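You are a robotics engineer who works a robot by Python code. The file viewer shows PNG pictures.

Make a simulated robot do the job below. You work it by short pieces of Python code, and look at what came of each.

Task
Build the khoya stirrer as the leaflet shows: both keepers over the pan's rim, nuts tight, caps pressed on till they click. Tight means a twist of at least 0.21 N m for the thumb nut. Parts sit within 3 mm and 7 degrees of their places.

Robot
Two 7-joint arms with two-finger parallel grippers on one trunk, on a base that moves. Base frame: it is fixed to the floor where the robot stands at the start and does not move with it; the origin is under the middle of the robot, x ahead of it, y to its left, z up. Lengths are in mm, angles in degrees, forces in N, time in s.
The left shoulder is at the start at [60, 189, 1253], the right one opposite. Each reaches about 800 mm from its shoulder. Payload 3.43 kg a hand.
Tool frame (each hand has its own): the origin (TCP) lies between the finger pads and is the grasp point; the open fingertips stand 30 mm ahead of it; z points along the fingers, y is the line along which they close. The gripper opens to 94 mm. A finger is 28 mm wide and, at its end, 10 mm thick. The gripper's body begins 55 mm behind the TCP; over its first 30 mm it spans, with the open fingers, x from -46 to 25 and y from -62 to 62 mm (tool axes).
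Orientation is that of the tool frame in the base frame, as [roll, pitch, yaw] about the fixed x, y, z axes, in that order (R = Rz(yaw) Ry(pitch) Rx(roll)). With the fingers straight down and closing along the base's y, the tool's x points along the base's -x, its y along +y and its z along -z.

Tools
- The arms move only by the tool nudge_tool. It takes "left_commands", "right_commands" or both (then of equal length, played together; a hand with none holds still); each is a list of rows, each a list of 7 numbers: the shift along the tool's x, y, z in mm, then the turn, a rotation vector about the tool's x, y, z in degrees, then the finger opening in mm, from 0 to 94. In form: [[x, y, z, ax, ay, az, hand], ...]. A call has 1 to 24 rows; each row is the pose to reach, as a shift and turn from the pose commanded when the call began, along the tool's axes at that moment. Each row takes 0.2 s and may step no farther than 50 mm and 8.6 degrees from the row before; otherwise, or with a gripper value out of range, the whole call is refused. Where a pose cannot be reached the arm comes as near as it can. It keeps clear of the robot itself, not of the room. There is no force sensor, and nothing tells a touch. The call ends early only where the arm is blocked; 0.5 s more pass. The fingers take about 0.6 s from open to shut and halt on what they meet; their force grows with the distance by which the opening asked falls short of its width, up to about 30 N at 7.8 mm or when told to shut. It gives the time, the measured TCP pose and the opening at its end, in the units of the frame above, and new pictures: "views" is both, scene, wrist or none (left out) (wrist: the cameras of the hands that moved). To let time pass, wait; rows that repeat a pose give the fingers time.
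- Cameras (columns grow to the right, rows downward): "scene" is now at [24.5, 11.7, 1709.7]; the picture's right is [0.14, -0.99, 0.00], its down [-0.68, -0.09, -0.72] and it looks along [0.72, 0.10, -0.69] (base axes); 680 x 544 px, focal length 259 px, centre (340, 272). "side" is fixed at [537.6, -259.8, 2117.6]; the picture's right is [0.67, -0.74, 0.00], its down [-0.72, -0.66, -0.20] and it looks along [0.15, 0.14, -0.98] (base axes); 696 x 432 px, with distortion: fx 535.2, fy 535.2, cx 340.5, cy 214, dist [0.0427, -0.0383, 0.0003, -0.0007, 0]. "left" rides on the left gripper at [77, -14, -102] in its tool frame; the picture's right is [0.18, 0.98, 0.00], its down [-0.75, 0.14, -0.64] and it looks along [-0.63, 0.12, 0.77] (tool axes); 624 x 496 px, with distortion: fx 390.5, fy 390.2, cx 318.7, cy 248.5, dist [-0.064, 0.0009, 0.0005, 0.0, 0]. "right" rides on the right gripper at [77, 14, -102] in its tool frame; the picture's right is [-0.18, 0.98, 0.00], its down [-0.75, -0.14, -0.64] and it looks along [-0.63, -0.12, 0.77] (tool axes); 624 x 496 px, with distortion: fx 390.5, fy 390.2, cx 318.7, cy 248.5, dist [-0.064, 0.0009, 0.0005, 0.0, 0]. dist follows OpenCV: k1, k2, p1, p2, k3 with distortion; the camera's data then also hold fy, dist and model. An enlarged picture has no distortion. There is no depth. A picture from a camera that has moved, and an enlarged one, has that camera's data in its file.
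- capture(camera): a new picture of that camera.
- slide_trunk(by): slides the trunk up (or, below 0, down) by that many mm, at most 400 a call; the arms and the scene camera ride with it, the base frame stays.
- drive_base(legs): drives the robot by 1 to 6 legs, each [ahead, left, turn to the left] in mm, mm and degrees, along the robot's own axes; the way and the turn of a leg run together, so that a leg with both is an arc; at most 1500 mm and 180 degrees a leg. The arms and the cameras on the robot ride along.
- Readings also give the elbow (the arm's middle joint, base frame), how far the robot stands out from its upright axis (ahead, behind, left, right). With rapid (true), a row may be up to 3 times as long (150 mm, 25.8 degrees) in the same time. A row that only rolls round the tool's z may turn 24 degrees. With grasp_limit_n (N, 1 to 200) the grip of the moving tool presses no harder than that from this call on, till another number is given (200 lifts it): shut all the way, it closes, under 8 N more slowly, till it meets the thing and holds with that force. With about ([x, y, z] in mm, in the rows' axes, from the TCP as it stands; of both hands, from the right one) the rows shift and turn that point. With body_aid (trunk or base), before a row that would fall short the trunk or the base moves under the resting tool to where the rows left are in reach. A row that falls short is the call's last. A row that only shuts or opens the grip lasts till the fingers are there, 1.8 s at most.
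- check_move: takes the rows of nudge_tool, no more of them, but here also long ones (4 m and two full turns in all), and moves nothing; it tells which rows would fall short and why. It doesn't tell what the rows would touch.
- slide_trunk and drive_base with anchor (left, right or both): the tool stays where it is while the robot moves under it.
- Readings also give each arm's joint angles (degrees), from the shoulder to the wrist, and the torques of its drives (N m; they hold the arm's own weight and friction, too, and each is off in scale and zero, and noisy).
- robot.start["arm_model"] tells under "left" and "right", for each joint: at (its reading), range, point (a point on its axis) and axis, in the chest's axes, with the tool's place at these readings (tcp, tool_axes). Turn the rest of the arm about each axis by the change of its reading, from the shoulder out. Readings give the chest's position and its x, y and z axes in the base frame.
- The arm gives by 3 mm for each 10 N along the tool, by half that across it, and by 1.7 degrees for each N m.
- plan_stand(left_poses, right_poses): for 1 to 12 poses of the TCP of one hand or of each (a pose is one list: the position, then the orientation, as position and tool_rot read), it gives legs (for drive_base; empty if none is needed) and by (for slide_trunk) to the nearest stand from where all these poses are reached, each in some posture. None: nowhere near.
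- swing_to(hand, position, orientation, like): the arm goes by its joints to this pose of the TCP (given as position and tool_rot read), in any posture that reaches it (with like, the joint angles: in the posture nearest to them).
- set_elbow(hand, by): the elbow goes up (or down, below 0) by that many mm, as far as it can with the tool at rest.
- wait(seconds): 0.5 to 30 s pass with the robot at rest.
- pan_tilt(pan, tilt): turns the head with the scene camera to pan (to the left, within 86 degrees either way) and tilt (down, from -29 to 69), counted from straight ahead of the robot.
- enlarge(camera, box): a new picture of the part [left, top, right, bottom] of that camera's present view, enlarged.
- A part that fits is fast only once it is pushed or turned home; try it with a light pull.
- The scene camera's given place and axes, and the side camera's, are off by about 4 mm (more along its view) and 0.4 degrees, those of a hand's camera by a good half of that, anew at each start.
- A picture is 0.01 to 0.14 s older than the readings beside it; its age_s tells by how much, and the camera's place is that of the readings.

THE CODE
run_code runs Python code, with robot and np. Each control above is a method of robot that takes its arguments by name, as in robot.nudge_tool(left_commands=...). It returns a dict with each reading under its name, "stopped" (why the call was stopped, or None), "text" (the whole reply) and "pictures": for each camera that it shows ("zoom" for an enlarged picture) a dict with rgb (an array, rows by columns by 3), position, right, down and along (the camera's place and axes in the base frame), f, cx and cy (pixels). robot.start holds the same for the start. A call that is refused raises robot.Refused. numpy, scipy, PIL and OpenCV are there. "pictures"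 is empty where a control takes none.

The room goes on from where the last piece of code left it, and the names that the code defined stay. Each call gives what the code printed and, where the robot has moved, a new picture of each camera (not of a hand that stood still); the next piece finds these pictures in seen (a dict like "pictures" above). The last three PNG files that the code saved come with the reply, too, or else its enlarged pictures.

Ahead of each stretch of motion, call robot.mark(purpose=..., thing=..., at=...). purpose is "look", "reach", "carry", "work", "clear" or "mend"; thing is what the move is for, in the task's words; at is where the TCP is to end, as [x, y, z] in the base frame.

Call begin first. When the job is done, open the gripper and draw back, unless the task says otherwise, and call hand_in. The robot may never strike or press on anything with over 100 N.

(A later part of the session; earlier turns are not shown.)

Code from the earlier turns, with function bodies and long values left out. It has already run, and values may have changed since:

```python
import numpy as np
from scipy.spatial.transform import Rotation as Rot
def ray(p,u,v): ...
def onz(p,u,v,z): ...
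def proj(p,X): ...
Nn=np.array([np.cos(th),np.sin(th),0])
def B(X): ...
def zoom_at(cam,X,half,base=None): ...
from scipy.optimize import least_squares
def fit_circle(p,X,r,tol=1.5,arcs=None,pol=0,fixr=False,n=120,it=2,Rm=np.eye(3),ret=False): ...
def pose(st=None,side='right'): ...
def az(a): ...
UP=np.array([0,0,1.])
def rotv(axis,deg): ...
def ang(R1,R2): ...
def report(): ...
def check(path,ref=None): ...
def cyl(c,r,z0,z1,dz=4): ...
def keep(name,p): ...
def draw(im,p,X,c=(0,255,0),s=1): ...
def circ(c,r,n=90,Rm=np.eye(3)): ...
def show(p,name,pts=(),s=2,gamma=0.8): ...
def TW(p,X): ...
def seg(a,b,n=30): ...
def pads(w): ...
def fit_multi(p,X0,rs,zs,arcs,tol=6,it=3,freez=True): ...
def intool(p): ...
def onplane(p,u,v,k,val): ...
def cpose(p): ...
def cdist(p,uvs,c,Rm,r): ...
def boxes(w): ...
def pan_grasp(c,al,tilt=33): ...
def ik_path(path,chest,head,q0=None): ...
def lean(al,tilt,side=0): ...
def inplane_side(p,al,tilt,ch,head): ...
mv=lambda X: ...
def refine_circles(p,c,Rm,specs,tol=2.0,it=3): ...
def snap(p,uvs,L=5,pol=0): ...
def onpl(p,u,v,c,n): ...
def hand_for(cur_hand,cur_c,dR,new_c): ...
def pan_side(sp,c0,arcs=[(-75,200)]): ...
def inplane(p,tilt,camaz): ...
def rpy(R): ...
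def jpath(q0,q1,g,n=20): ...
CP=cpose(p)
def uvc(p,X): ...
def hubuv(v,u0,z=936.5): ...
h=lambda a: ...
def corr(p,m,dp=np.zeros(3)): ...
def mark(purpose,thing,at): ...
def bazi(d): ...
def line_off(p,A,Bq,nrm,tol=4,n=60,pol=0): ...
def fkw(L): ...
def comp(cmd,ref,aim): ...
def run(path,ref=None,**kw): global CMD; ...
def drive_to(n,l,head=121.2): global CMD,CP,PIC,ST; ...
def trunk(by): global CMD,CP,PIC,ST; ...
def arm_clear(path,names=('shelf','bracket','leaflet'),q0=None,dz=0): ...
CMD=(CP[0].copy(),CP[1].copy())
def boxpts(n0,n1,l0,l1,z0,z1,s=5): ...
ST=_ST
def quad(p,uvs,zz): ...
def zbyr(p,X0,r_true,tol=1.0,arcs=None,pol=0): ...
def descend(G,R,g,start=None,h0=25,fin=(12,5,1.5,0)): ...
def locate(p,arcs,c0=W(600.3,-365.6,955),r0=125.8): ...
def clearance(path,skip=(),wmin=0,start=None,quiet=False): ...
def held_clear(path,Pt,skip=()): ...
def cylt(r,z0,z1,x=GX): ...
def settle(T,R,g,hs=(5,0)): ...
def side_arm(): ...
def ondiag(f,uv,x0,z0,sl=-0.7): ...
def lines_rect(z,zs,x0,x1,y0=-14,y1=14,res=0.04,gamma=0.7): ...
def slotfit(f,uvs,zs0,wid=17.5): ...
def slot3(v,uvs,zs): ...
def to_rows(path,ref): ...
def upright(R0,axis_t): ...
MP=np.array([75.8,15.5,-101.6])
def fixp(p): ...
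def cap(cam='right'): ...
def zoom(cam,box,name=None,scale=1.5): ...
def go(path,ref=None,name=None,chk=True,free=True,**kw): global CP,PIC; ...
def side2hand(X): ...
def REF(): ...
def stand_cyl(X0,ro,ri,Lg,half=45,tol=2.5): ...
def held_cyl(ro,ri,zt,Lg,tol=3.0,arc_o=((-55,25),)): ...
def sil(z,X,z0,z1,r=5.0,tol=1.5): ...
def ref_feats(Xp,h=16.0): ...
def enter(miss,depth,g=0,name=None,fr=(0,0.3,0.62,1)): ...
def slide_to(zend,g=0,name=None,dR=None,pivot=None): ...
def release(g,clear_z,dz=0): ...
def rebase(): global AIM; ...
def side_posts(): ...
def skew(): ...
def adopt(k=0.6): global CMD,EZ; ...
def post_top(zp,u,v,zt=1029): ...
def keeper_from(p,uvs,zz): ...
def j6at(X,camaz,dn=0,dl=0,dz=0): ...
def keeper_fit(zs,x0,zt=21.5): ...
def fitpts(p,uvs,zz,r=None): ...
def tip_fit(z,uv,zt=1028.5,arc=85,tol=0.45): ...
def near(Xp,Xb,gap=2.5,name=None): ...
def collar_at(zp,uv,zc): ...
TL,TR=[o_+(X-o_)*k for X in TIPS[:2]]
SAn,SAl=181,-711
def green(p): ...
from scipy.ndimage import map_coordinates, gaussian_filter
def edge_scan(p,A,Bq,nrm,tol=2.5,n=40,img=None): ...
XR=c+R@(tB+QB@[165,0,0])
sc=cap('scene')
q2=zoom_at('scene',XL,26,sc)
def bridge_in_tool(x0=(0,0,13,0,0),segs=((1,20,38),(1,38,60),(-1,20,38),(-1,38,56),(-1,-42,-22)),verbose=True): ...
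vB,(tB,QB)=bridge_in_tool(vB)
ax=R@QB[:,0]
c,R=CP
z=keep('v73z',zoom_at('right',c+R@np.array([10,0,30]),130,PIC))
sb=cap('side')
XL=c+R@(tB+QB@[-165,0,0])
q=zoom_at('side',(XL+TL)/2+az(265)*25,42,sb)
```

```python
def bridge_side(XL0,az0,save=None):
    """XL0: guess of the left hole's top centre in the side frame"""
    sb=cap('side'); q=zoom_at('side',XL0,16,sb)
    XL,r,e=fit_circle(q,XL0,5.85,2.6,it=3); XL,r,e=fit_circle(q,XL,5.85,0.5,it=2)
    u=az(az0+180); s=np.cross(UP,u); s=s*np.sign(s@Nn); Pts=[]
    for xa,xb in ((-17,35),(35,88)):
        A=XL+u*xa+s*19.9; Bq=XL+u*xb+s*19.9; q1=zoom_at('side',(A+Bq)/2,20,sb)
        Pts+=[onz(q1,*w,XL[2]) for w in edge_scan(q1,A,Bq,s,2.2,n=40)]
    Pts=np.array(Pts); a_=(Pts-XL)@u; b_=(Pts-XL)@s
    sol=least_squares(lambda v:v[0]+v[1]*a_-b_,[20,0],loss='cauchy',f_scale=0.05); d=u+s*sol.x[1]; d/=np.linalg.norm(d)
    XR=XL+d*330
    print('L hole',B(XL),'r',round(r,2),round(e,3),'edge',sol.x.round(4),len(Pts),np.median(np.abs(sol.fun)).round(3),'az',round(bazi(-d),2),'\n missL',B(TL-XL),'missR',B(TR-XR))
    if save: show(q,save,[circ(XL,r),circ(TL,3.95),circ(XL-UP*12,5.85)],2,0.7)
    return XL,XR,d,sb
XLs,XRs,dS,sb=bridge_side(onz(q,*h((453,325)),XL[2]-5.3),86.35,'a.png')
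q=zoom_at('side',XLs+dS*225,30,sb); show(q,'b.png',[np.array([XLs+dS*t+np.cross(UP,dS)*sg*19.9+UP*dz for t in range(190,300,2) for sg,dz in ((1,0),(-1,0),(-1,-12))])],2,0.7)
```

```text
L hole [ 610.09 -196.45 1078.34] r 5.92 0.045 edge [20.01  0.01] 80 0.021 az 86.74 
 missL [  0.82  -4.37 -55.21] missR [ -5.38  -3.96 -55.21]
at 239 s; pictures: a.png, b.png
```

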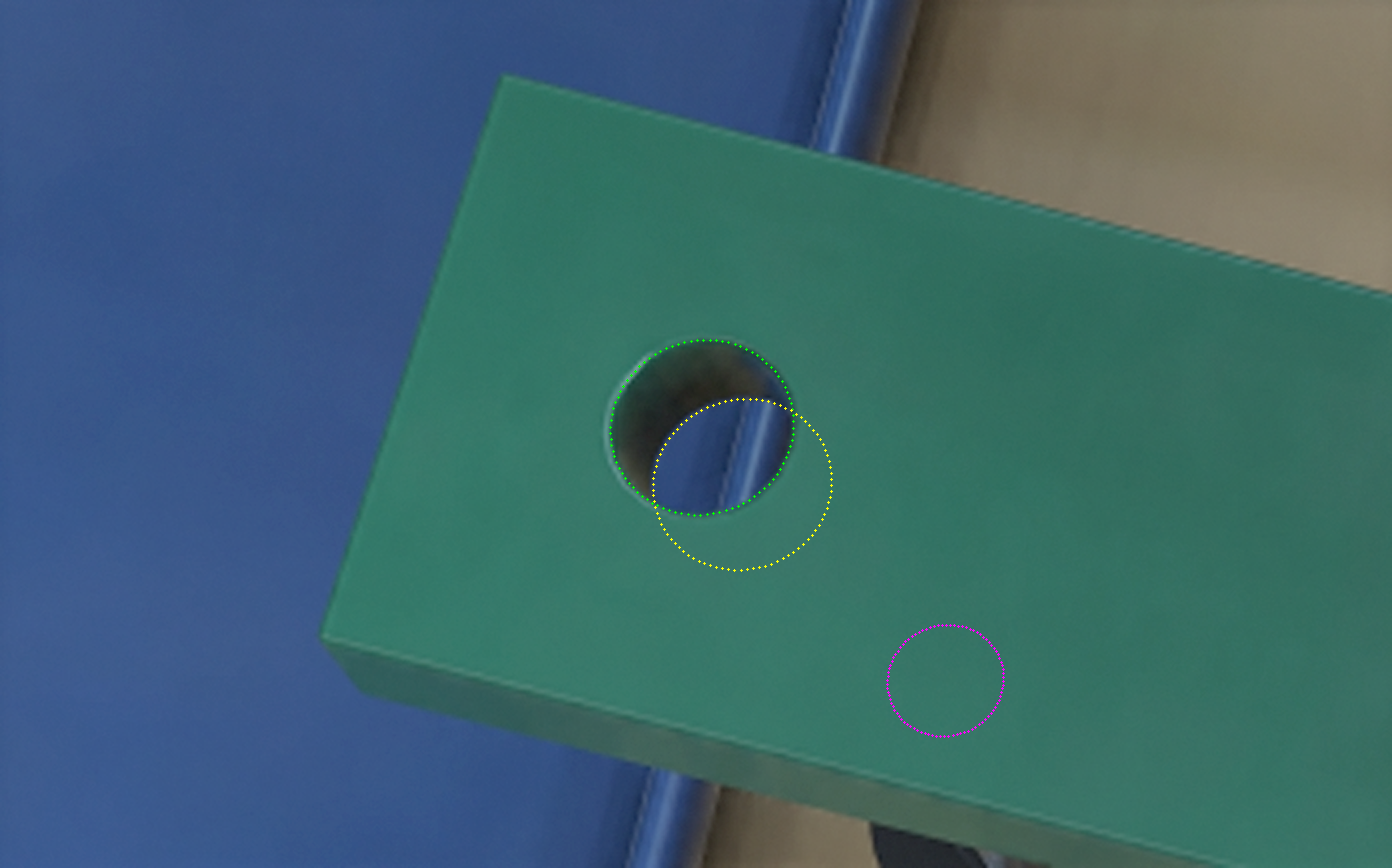

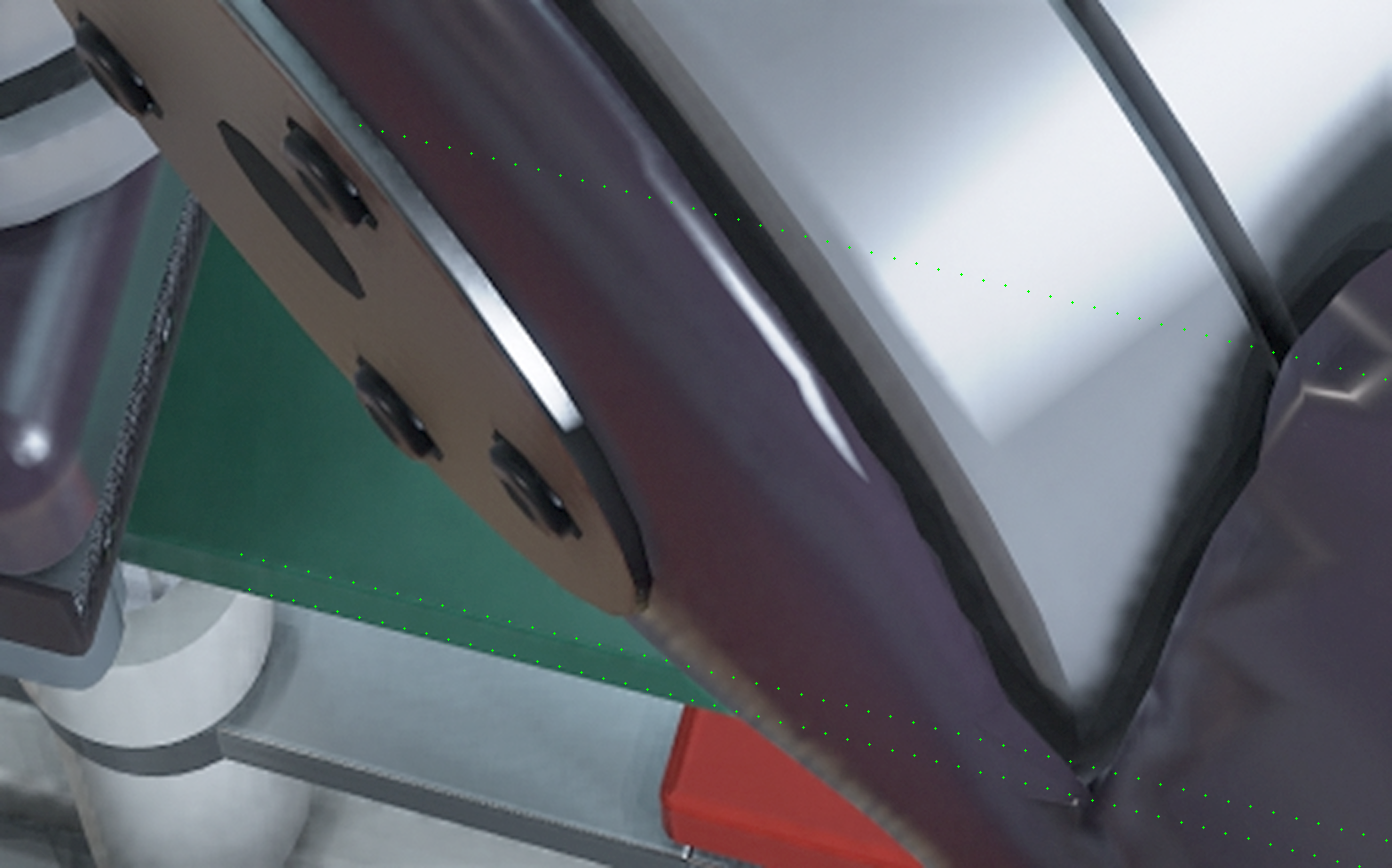

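```python
def bridge_move(XLs,XRs,dS,down,rows,name):
    mid=((TL-XLs)+(TR-XRs))/2; dy=(bazi(TL-TR)-bazi(-dS)+180)%360-180
    p0,R0=REF(); pa=[]
    for kx,kz in rows: pa.append((p0+np.r_[mid[:2]*kx,-down*kz],rotv(UP,dy*kx)@R0,0))
    print('shift',B(mid),'yaw',round(dy,2)); go(pa,ref=REF(),name=name)
bridge_move(XLs,XRs,dS,38,((0.6,0.2),(1,0.55),(1,0.85),(1,1)),'v74')
c,R=CP; zb_=(c+R@tB)[2]-5.3
XLs,XRs,dS,sb=bridge_side(np.r_[TL[:2],zb_],85.7,'a.png')
z=keep('v74z',zoom_at('right',c+R@(tB+[0,0,5]),70,PIC)); show(z,'b.png',[circ(c+R@tB,12)],2,0.8)
```

```text
shift [ -2.28  -4.16 -55.21] yaw -1.08
t 240.7 at [ 599.07 -364.45 1056.81] off aim [ 0.95 -3.07  0.74] e [-5.14 -4.98  0.95] tcp-cmd [-6.17 -5.87  0.12] rot [-0.3  -0.1  -0.66] w 39.8 
 q [38.9, 35.6, 29.7, 98.0, 1.2, 16.6, -35.4] tq [0.25, -13.39, -9.32, -3.6, 0.0, 0.0, -0.09]
L hole [ 611.62 -202.39 1041.47] r 5.9 0.041 edge [20.09 -0.  ] 80 0.029 az 85.48 
 missL [ -0.7    1.57 -18.34] missR [  0.35   1.48 -18.34]
at 241 s; pictures: scene, right, side, a.png, b.png
```

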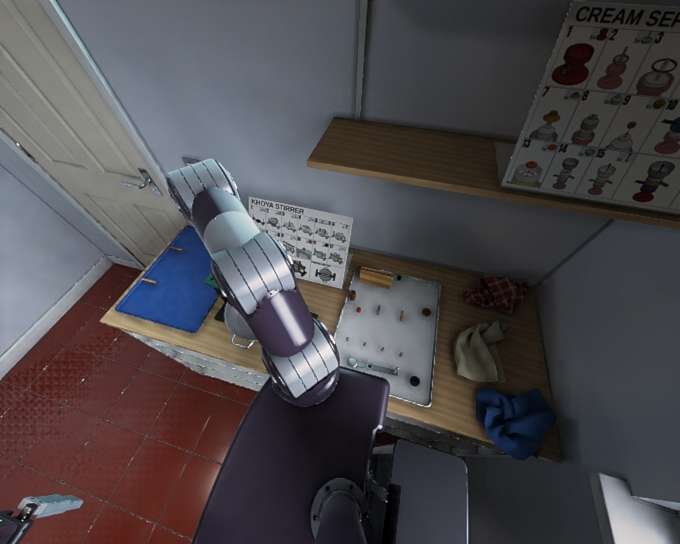

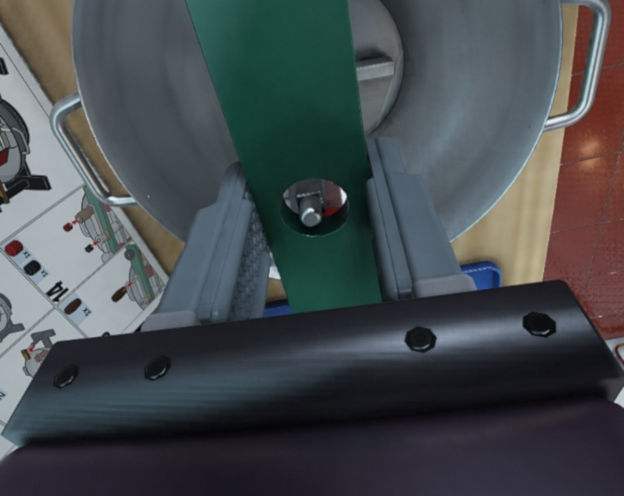

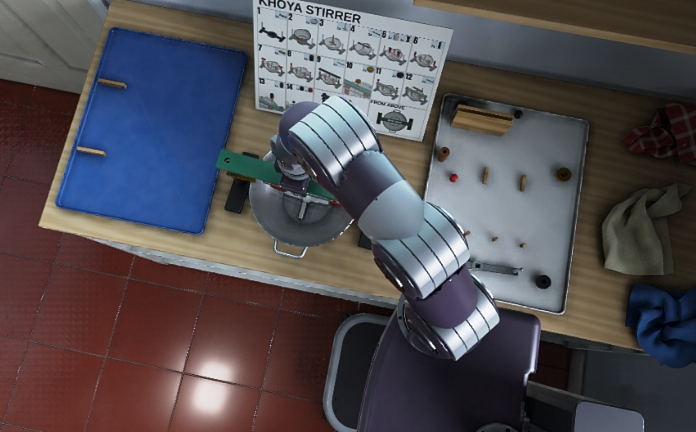

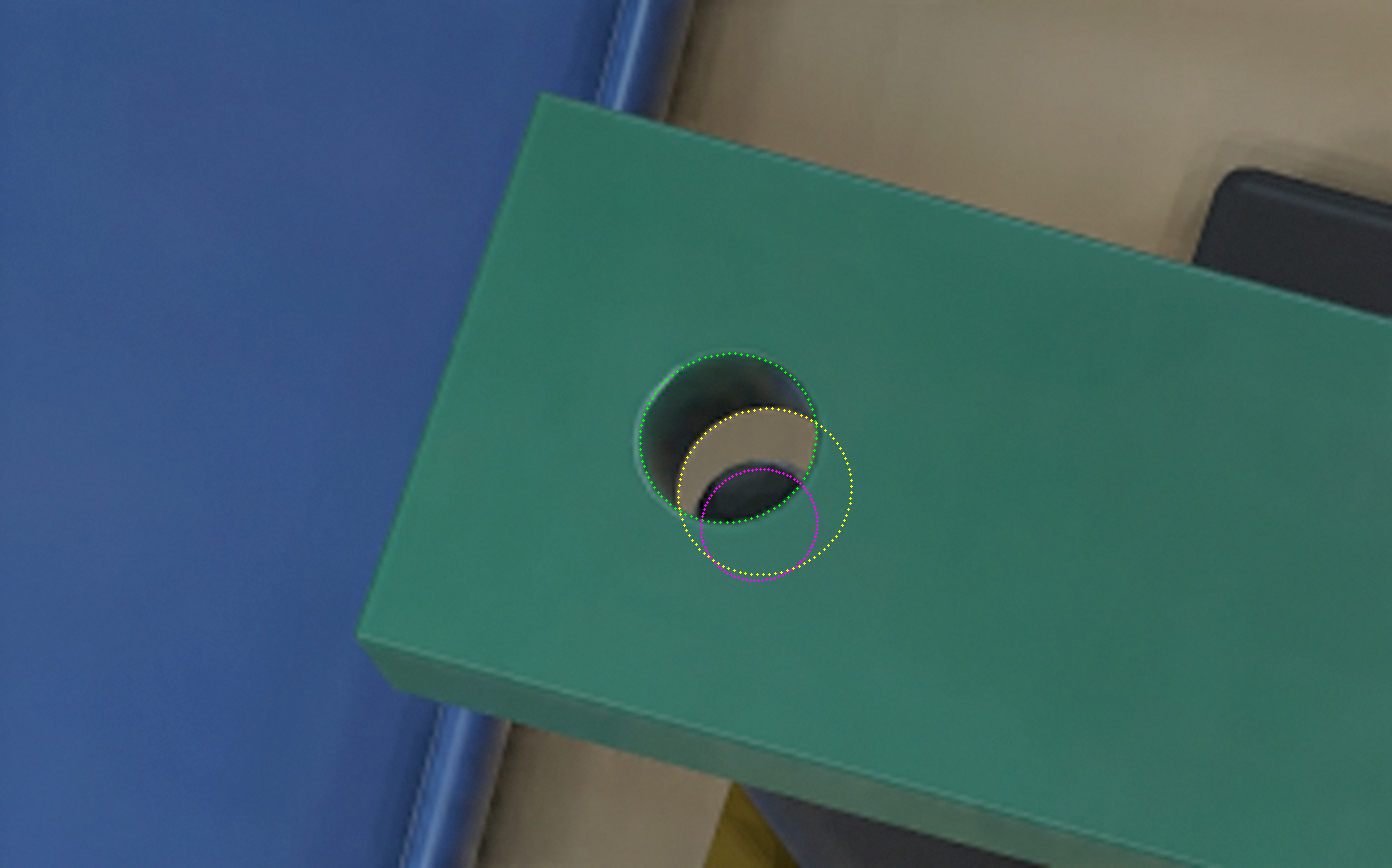

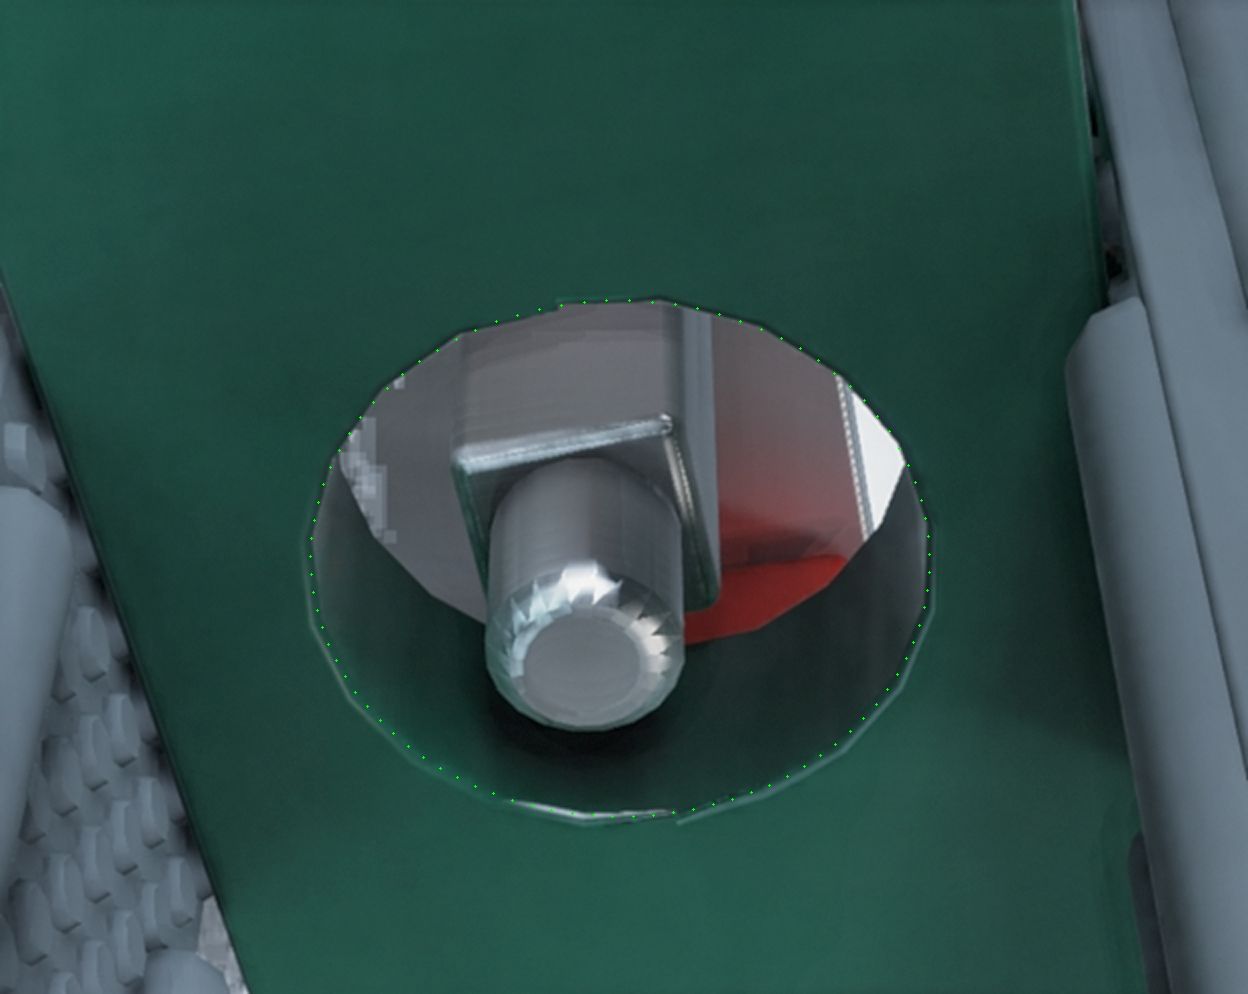

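```python
t0=np.array(ST['right_joint torques'])
bridge_move(XLs,XRs,dS,11.5,((1,0.12),(1,0.35),(1,0.65),(1,1)),'v75')
c,R=CP; zb_=(c+R@tB)[2]-5.3; print(np.array(ST['right_joint torques'])-t0)
XLs,XRs,dS,sb=bridge_side(np.r_[TL[:2],zb_],85.7,'a.png')
vB,(tB2,QB2)=bridge_in_tool(vB)
```

```text
shift [ -0.18   1.52 -18.34] yaw 0.18
t 242.1 at [ 598.62 -362.34 1045.4 ] off aim [-0.27  0.59  0.09] e [-5.42 -4.39  1.18] tcp-cmd [-6.58 -4.12  0.54] rot [-0.25 -0.24 -0.45] w 39.8 
 q [38.6, 37.7, 30.1, 96.7, 1.2, 15.5, -35.0] tq [-0.22, -13.05, -9.18, -3.49, -0.11, 0.07, -0.15]
[-0.47  0.34  0.14  0.11 -0.11  0.07 -0.06]
L hole [ 610.91 -200.   1030.05] r 5.88 0.044 edge [20.1 -0. ] 80 0.032 az 85.5 
 missL [ 0.01 -0.83 -6.92] missR [ 0.98 -0.9  -6.92]
bridge in tool [ 1.26 -0.09 10.48  0.14  0.27] (x,y,z,yaw,pitch) n 112 res [(25, 0.0), (24, -0.0), (25, 0.02), (13, -0.02), (25, 0.01)] hole -0.04 12.08 0.059
at 242 s; pictures: scene, right, side, a.png
```

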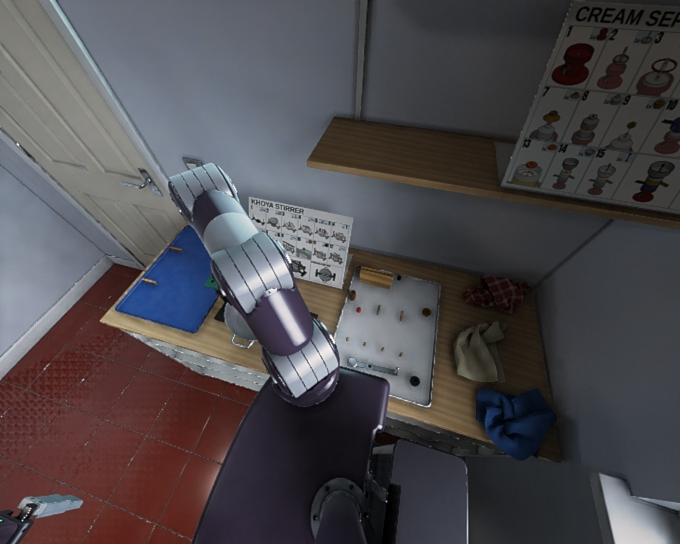

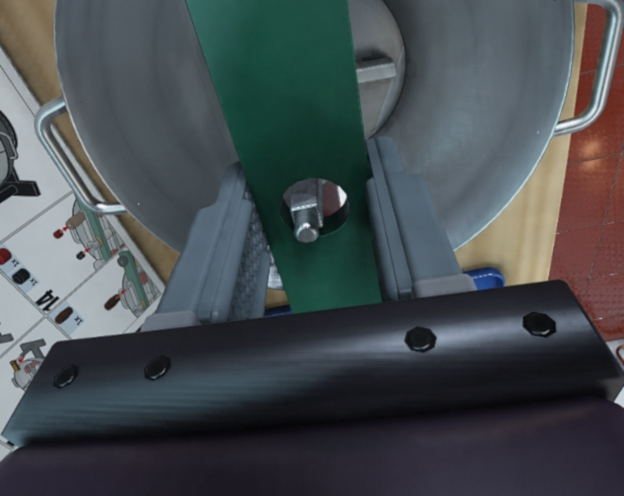

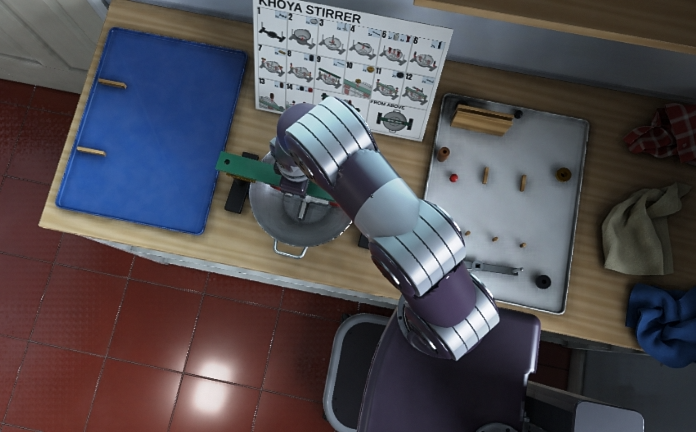

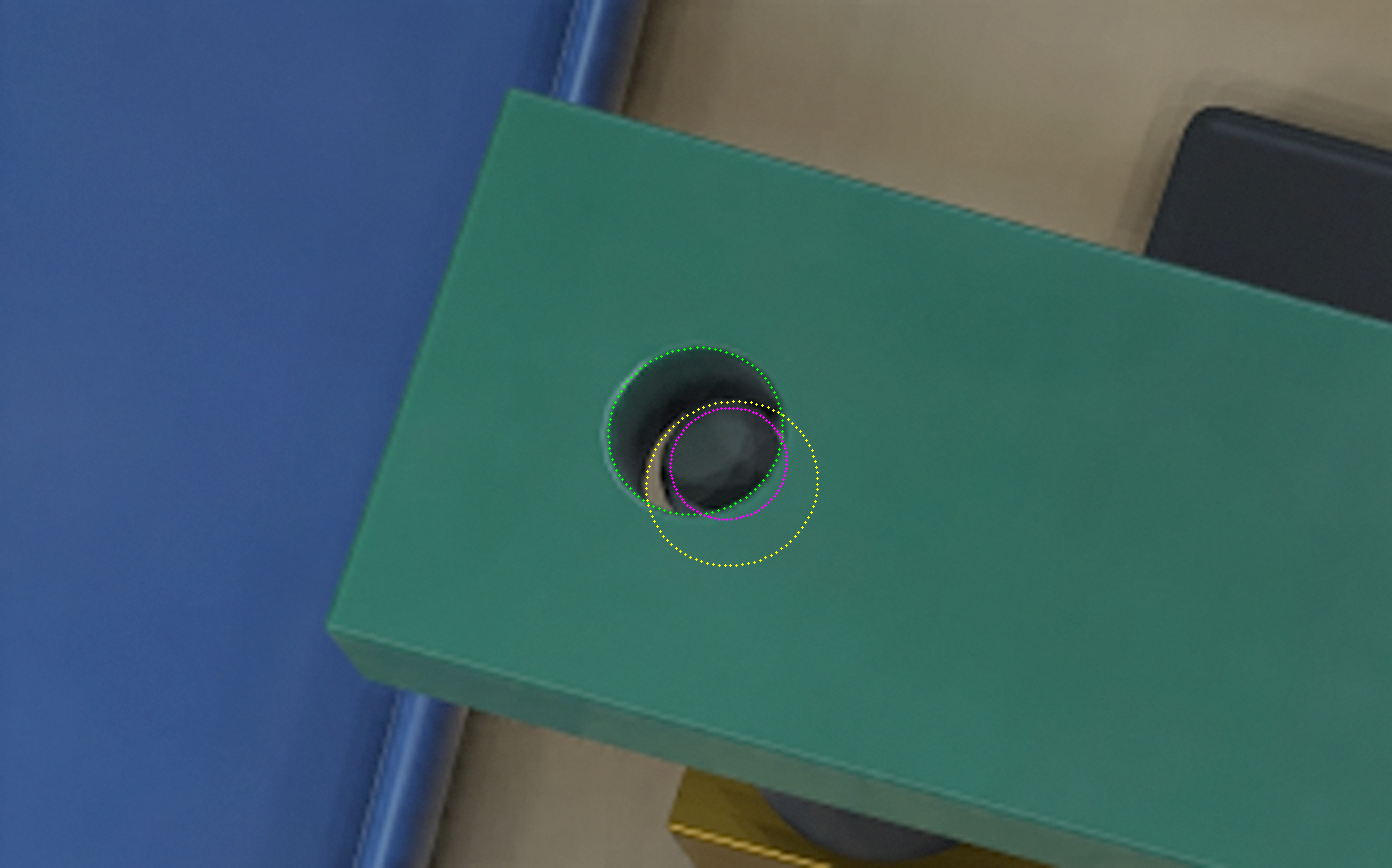

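```python
t0=np.array(ST['right_joint torques']); d=CP[0][2]-1019.4
bridge_move(XLs,XRs,dS,d,((0.7,0.12),(0.8,0.38),(0.8,0.68),(0.8,0.9),(0.8,1)),'v76')
c,R=CP; zb_=(c+R@tB)[2]-5.3; print(np.array(ST['right_joint torques'])-t0)
XLs,XRs,dS,sb=bridge_side(np.r_[TL[:2],zb_],85.7,'a.png')
vB2,(tB2,QB2)=bridge_in_tool(vB)
z=keep('v76z',zoom_at('right',c+R@(tB+[0,0,-10]),90,PIC)); show(z,'b.png',[circ(c+R@tB,12)],2,0.8)
```

```text
shift [ 0.49 -0.86 -6.92] yaw 0.17
t 243.4 at [ 598.23 -361.98 1019.83] off aim [-0.78  1.05  0.43] e [-6.17 -3.46  2.32] tcp-cmd [-6.75 -4.95  2.38] rot [-0.12  0.   -0.32] w 39.8 
 q [38.5, 41.8, 31.0, 93.9, 0.5, 13.3, -34.3] tq [-0.27, -10.77, -7.37, -2.17, -0.35, 0.16, -0.3]
[-0.05  2.28  1.81  1.32 -0.24  0.09 -0.15]
L hole [ 611.83 -200.03 1004.49] r 5.8 0.067 edge [19.17 -0.  ] 80 0.029 az 85.47 
 missL [-0.92 -0.8  18.64] missR [ 0.22 -0.89 18.64]
bridge in tool [ 1.31 -0.09 10.47  0.15  0.17] (x,y,z,yaw,pitch) n 117 res [(25, -0.0), (25, 0.0), (25, 0.01), (17, -0.03), (25, -0.0)] hole 0.08 12.07 0.059
at 243 s; pictures: scene, right, side, a.png, b.png
```

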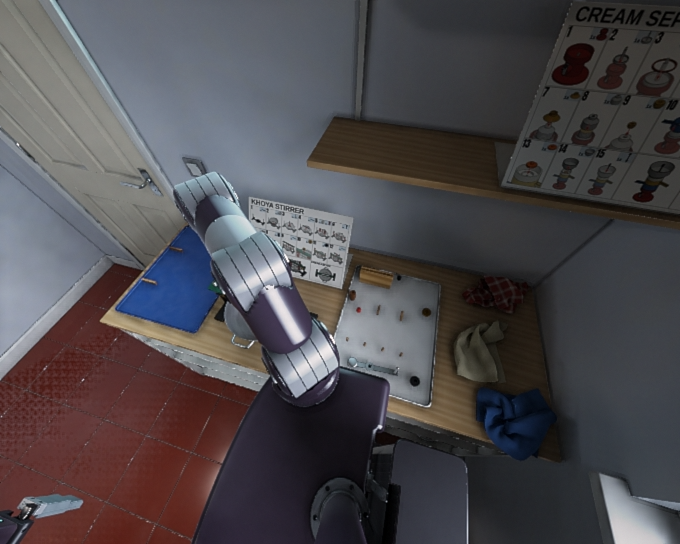

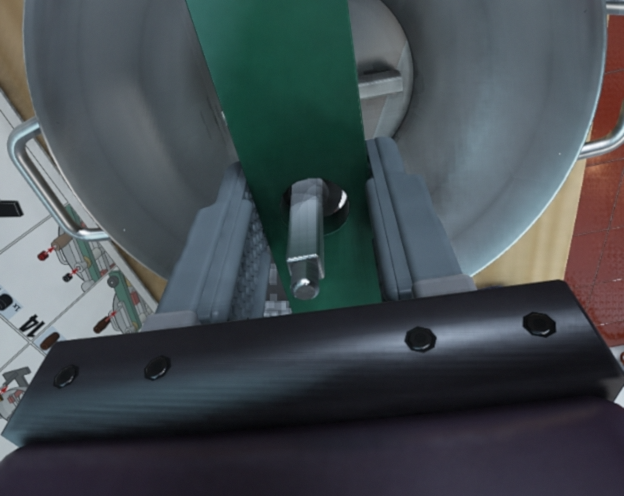

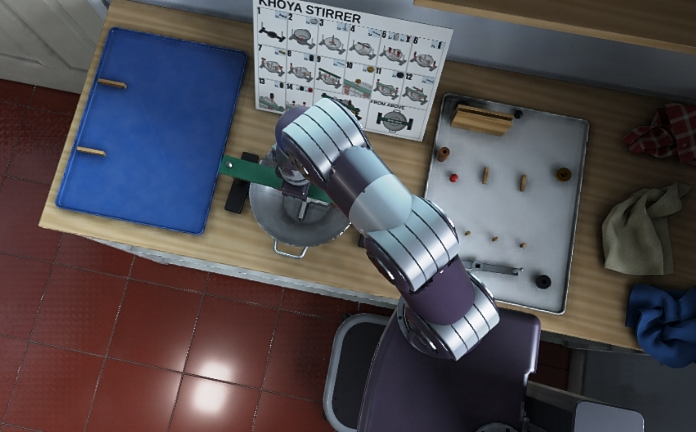

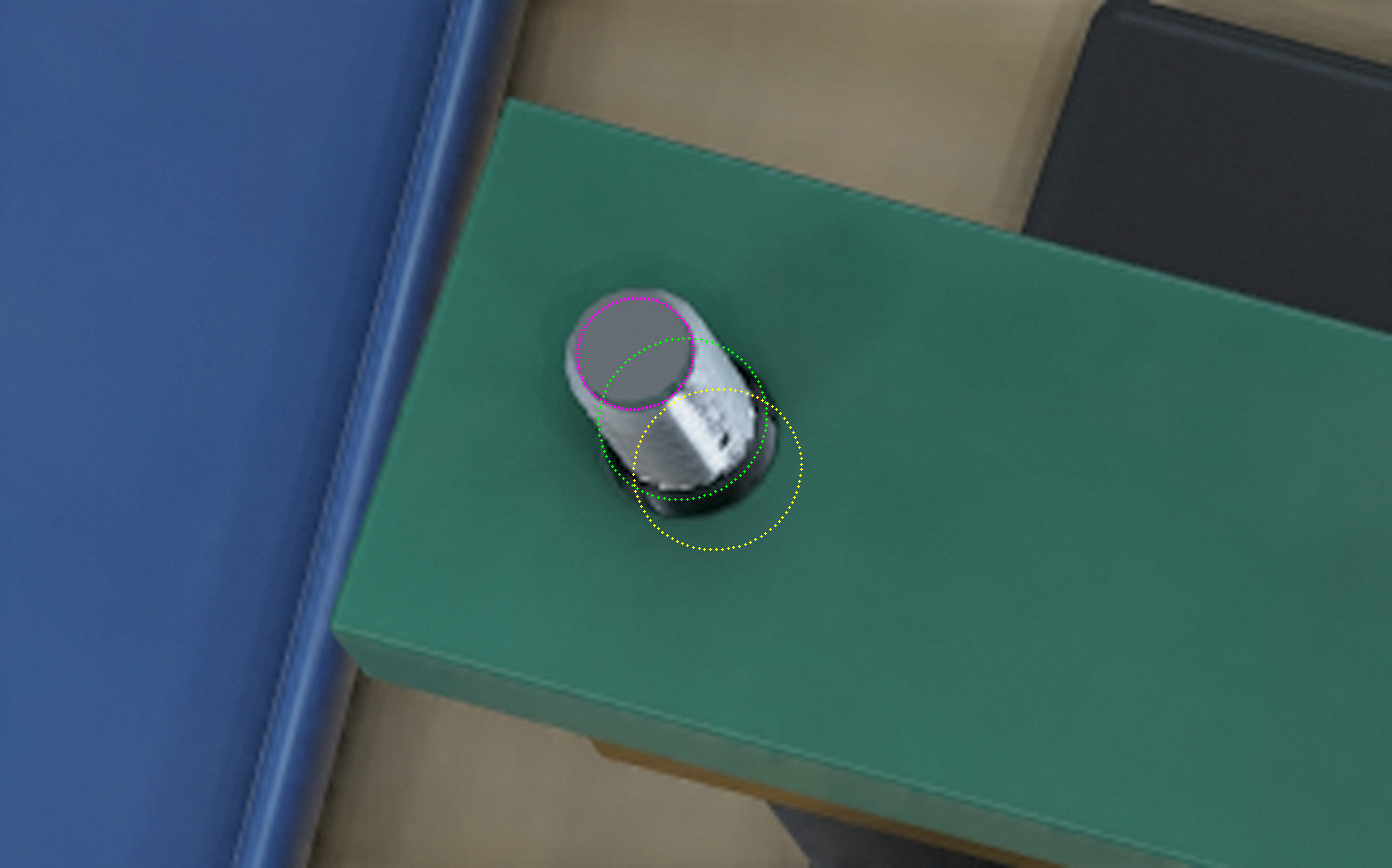

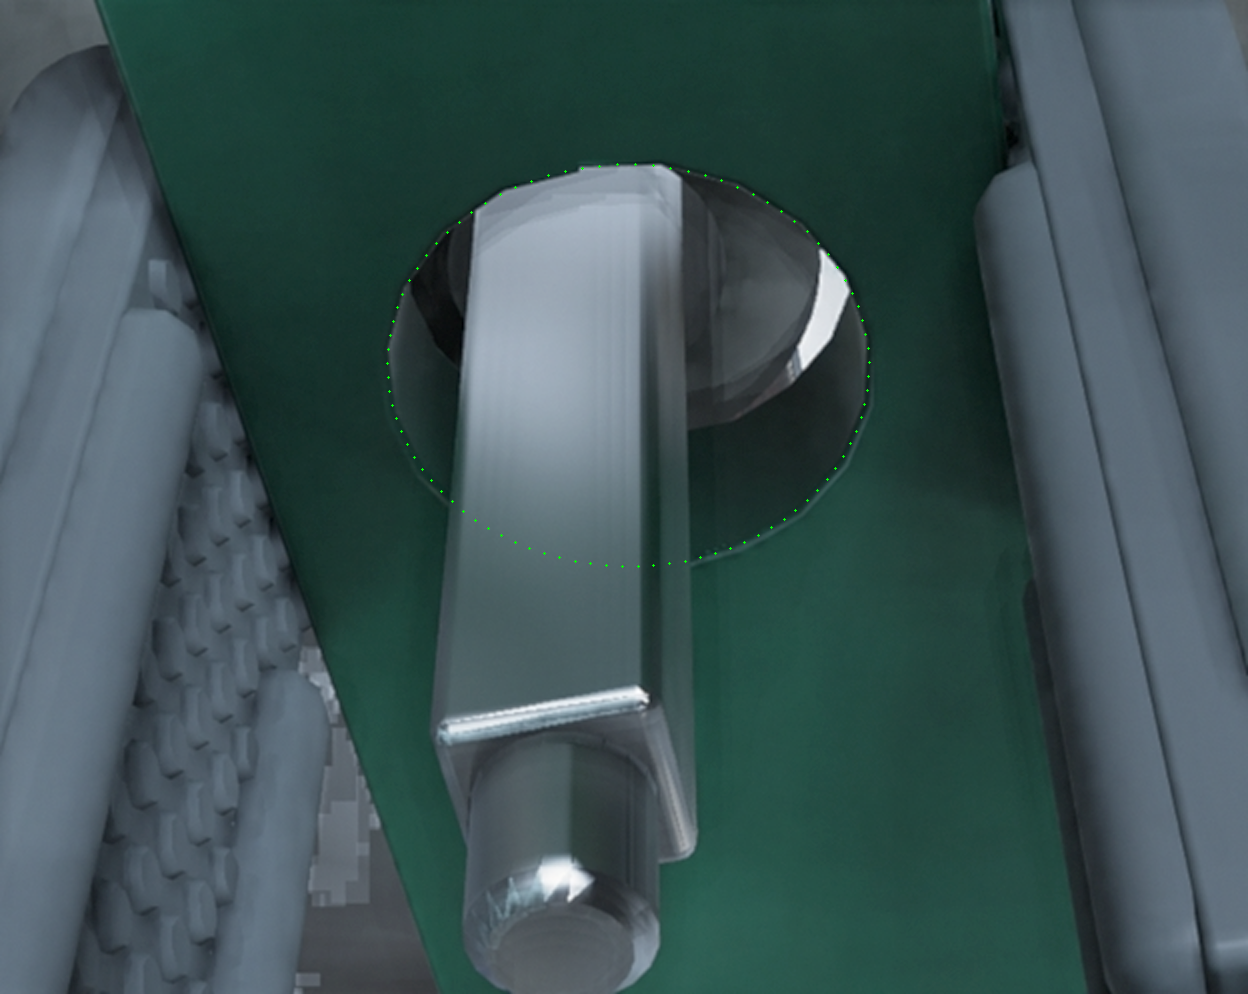

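```python
z2=keep('v76s',zoom_at('right',c+R@np.array([0,-2,-18]),48,PIC)); show(z2,'a.png',[],2,0.8)
z3=keep('v76t',zoom_at('right',c+R@np.array([0,0,12]),48,PIC)); show(z3,'b.png',[],2,0.55)
```

```text
at 243 s; pictures: a.png, b.png
```

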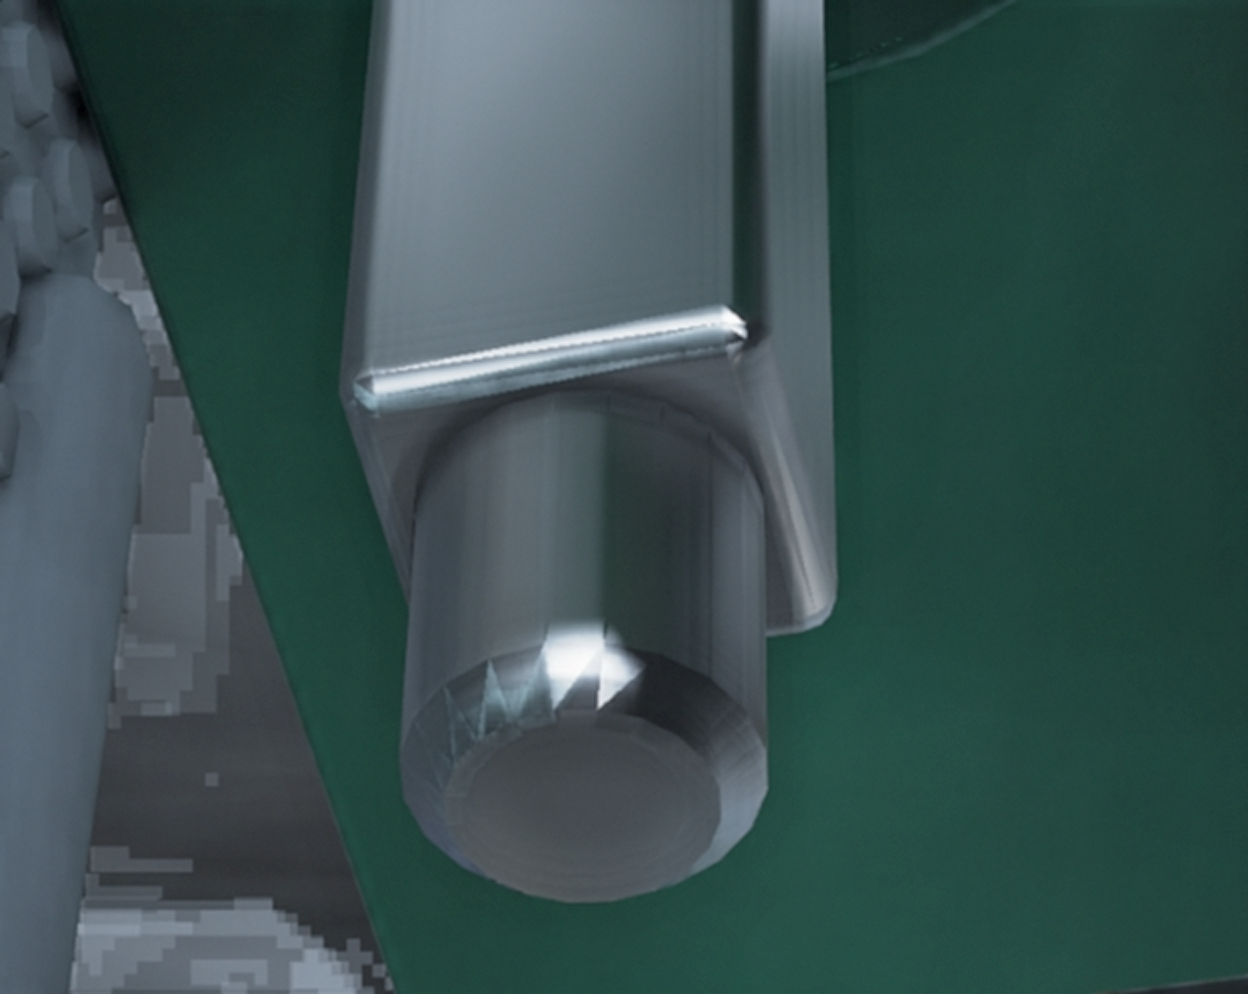

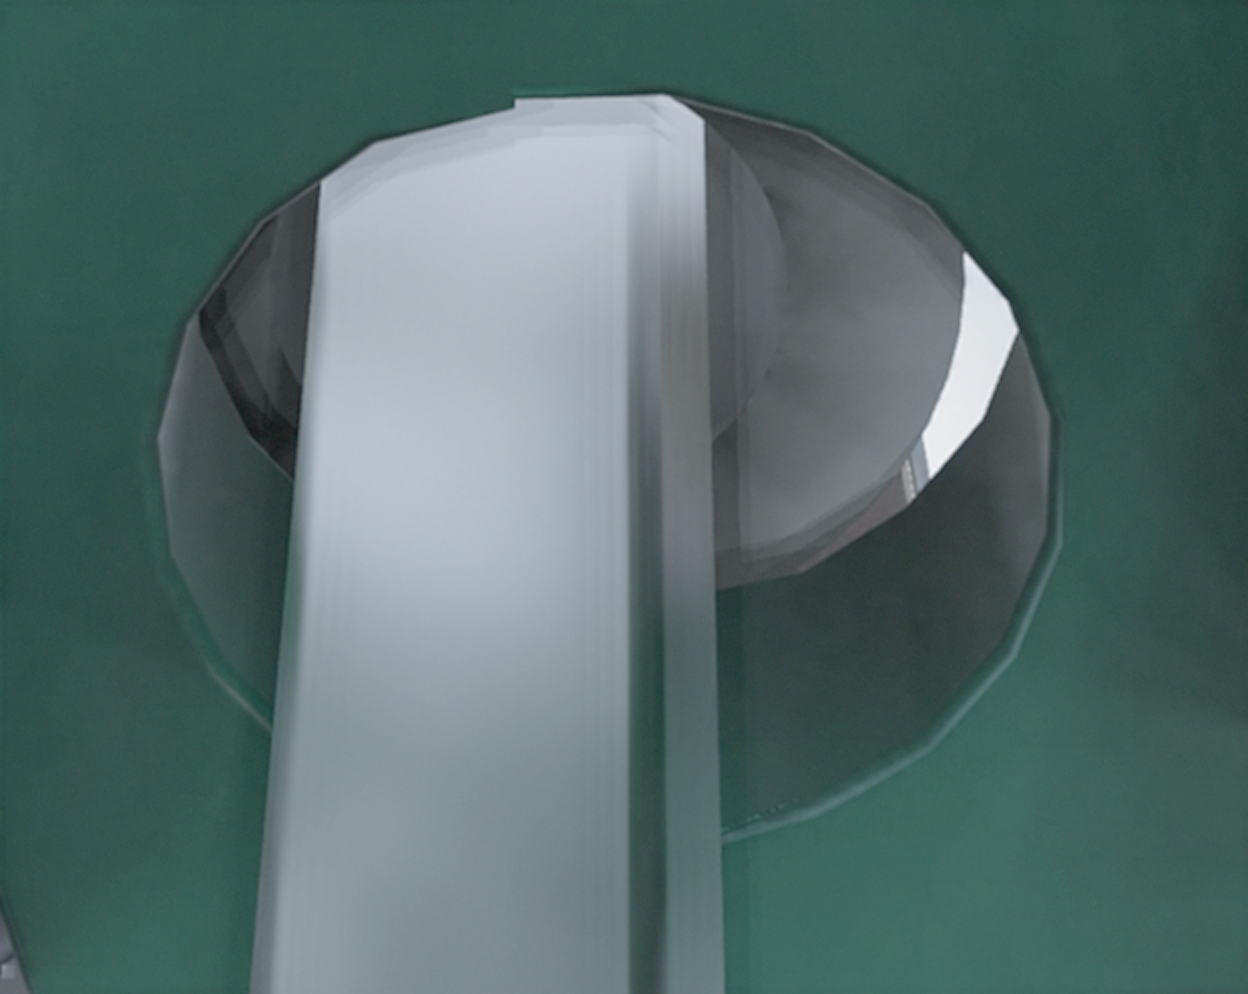

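```python
f2=intool(z2); f3=intool(z3); tBm=(tB+tB2)/2; print('hole',tBm)
for zt in (-24,-25.2,-26.5):
    a=onplane(f2,*h((448,808)),2,zt); b_=onplane(f2,*h((721,808)),2,zt); m=onplane(f2,*h((584,806)),2,zt)
    s1=onplane(f2,*h((400,770)),2,zt+1.2); s2=onplane(f2,*h((768,770)),2,zt+1.2)
    A=onplane(f2,*h((340,396)),2,zt+10.5); C=onplane(f2,*h((837,600)),2,zt+10.5); 
    print(zt,'tip',m.round(2),'flat d',np.linalg.norm(a-b_).round(2),'stub d',np.linalg.norm(s1-s2).round(2),'sq mid',((A+C)/2).round(2),'diag',np.linalg.norm(A-C).round(2))
Xw,rw,e=fitpts(z3,[(965,255),(955,340),(925,425),(870,490),(790,545)],(c+R@np.array([0,0,25.5]))[2],13); print('white',R.T@(Xw-c),e)
Xw,rw,e=fitpts(z3,[(712,125),(760,180),(783,270),(770,360),(715,440),(232,290),(250,345),(300,410)],(c+R@np.array([0,0,25.5]))[2]); print('white bore',R.T@(Xw-c),rw,e)
```

```text
hole [ 1.5  -0.07 10.26]
-24 tip [ -3.54  -3.56 -24.  ] flat d 6.09 stub d 8.27 sq mid [ -3.98  -3.74 -13.5 ] diag 13.5
-25.2 tip [ -2.32  -3.26 -25.2 ] flat d 5.99 stub d 8.15 sq mid [ -2.9   -3.48 -14.7 ] diag 13.32
-26.5 tip [ -0.99  -2.95 -26.5 ] flat d 5.89 stub d 8.01 sq mid [ -1.72  -3.19 -16.  ] diag 13.12
white [-0.25 -2.89 25.49] 0.20403442402798966
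white bore [-0.92 -3.5  25.49] 8.066340647294295 0.2689234145349664
at 243 s; pictures: none, as the robot has not moved
```

```python
Xhole=c+R@tBm
# shaft lean from its outline
for q,uvs in ((z3,((321,182),(250,993),(705,122),(725,993))),(z2,((374,0),(341,385),(822,0),(837,575)))):
    f_=intool(q); L=[onplane(f_,*h(w),0,-1.6+4.7) for w in uvs[:2]]; Rr=[onplane(f_,*h(w),0,-1.6-4.7) for w in uvs[2:]]
    print('left',np.round(L,2).tolist(),'right',np.round(Rr,2).tolist())
print('tool tilt',np.degrees(R.T@(-UP))[:2])
zA=zoom('right',[330,0,450,160],None); show(zA,'a.png',[],2,0.7)
Pp=[]
for arcs in ([(-35,5)],[(165,205)]):
    mid=np.r_[Xhole[:2],957]+az(np.mean(arcs[0]))*125; q=zoom_at('right',mid,110,PIC); X,r,e,pts=fit_circle(q,np.r_[Xhole[:2],957],125.6,4,arcs=arcs,fixr=True,it=1,ret=True); Pp.append(pts)
Pp=np.vstack(Pp); sol=least_squares(lambda v:np.hypot(Pp[:,0]-v[0],Pp[:,1]-v[1])-v[2],[*Xhole[:2],125.6],loss='cauchy',f_scale=0.2); print('pan rim centre - hole',B(np.r_[sol.x[:2],0]-Xhole),sol.x[2],np.median(np.abs(sol.fun)))
show(PIC,'b.png',[Pp],2,0.7)
```

```text
left [[3.1, -8.38, 26.22], [3.1, -8.09, -10.86]] right [[-6.3, 1.43, 42.54], [-6.3, 1.69, -1.96]]
left [[3.1, -8.15, -1.84], [3.1, -8.02, -16.31]] right [[-6.3, 1.59, 7.96], [-6.3, 1.77, -14.78]]
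tool tilt [-0.08 -0.22]
pan rim centre - hole [    0.01     0.12 -1009.57] 124.24408746685174 0.060311879132527224
at 243 s; pictures: a.png, b.png
```

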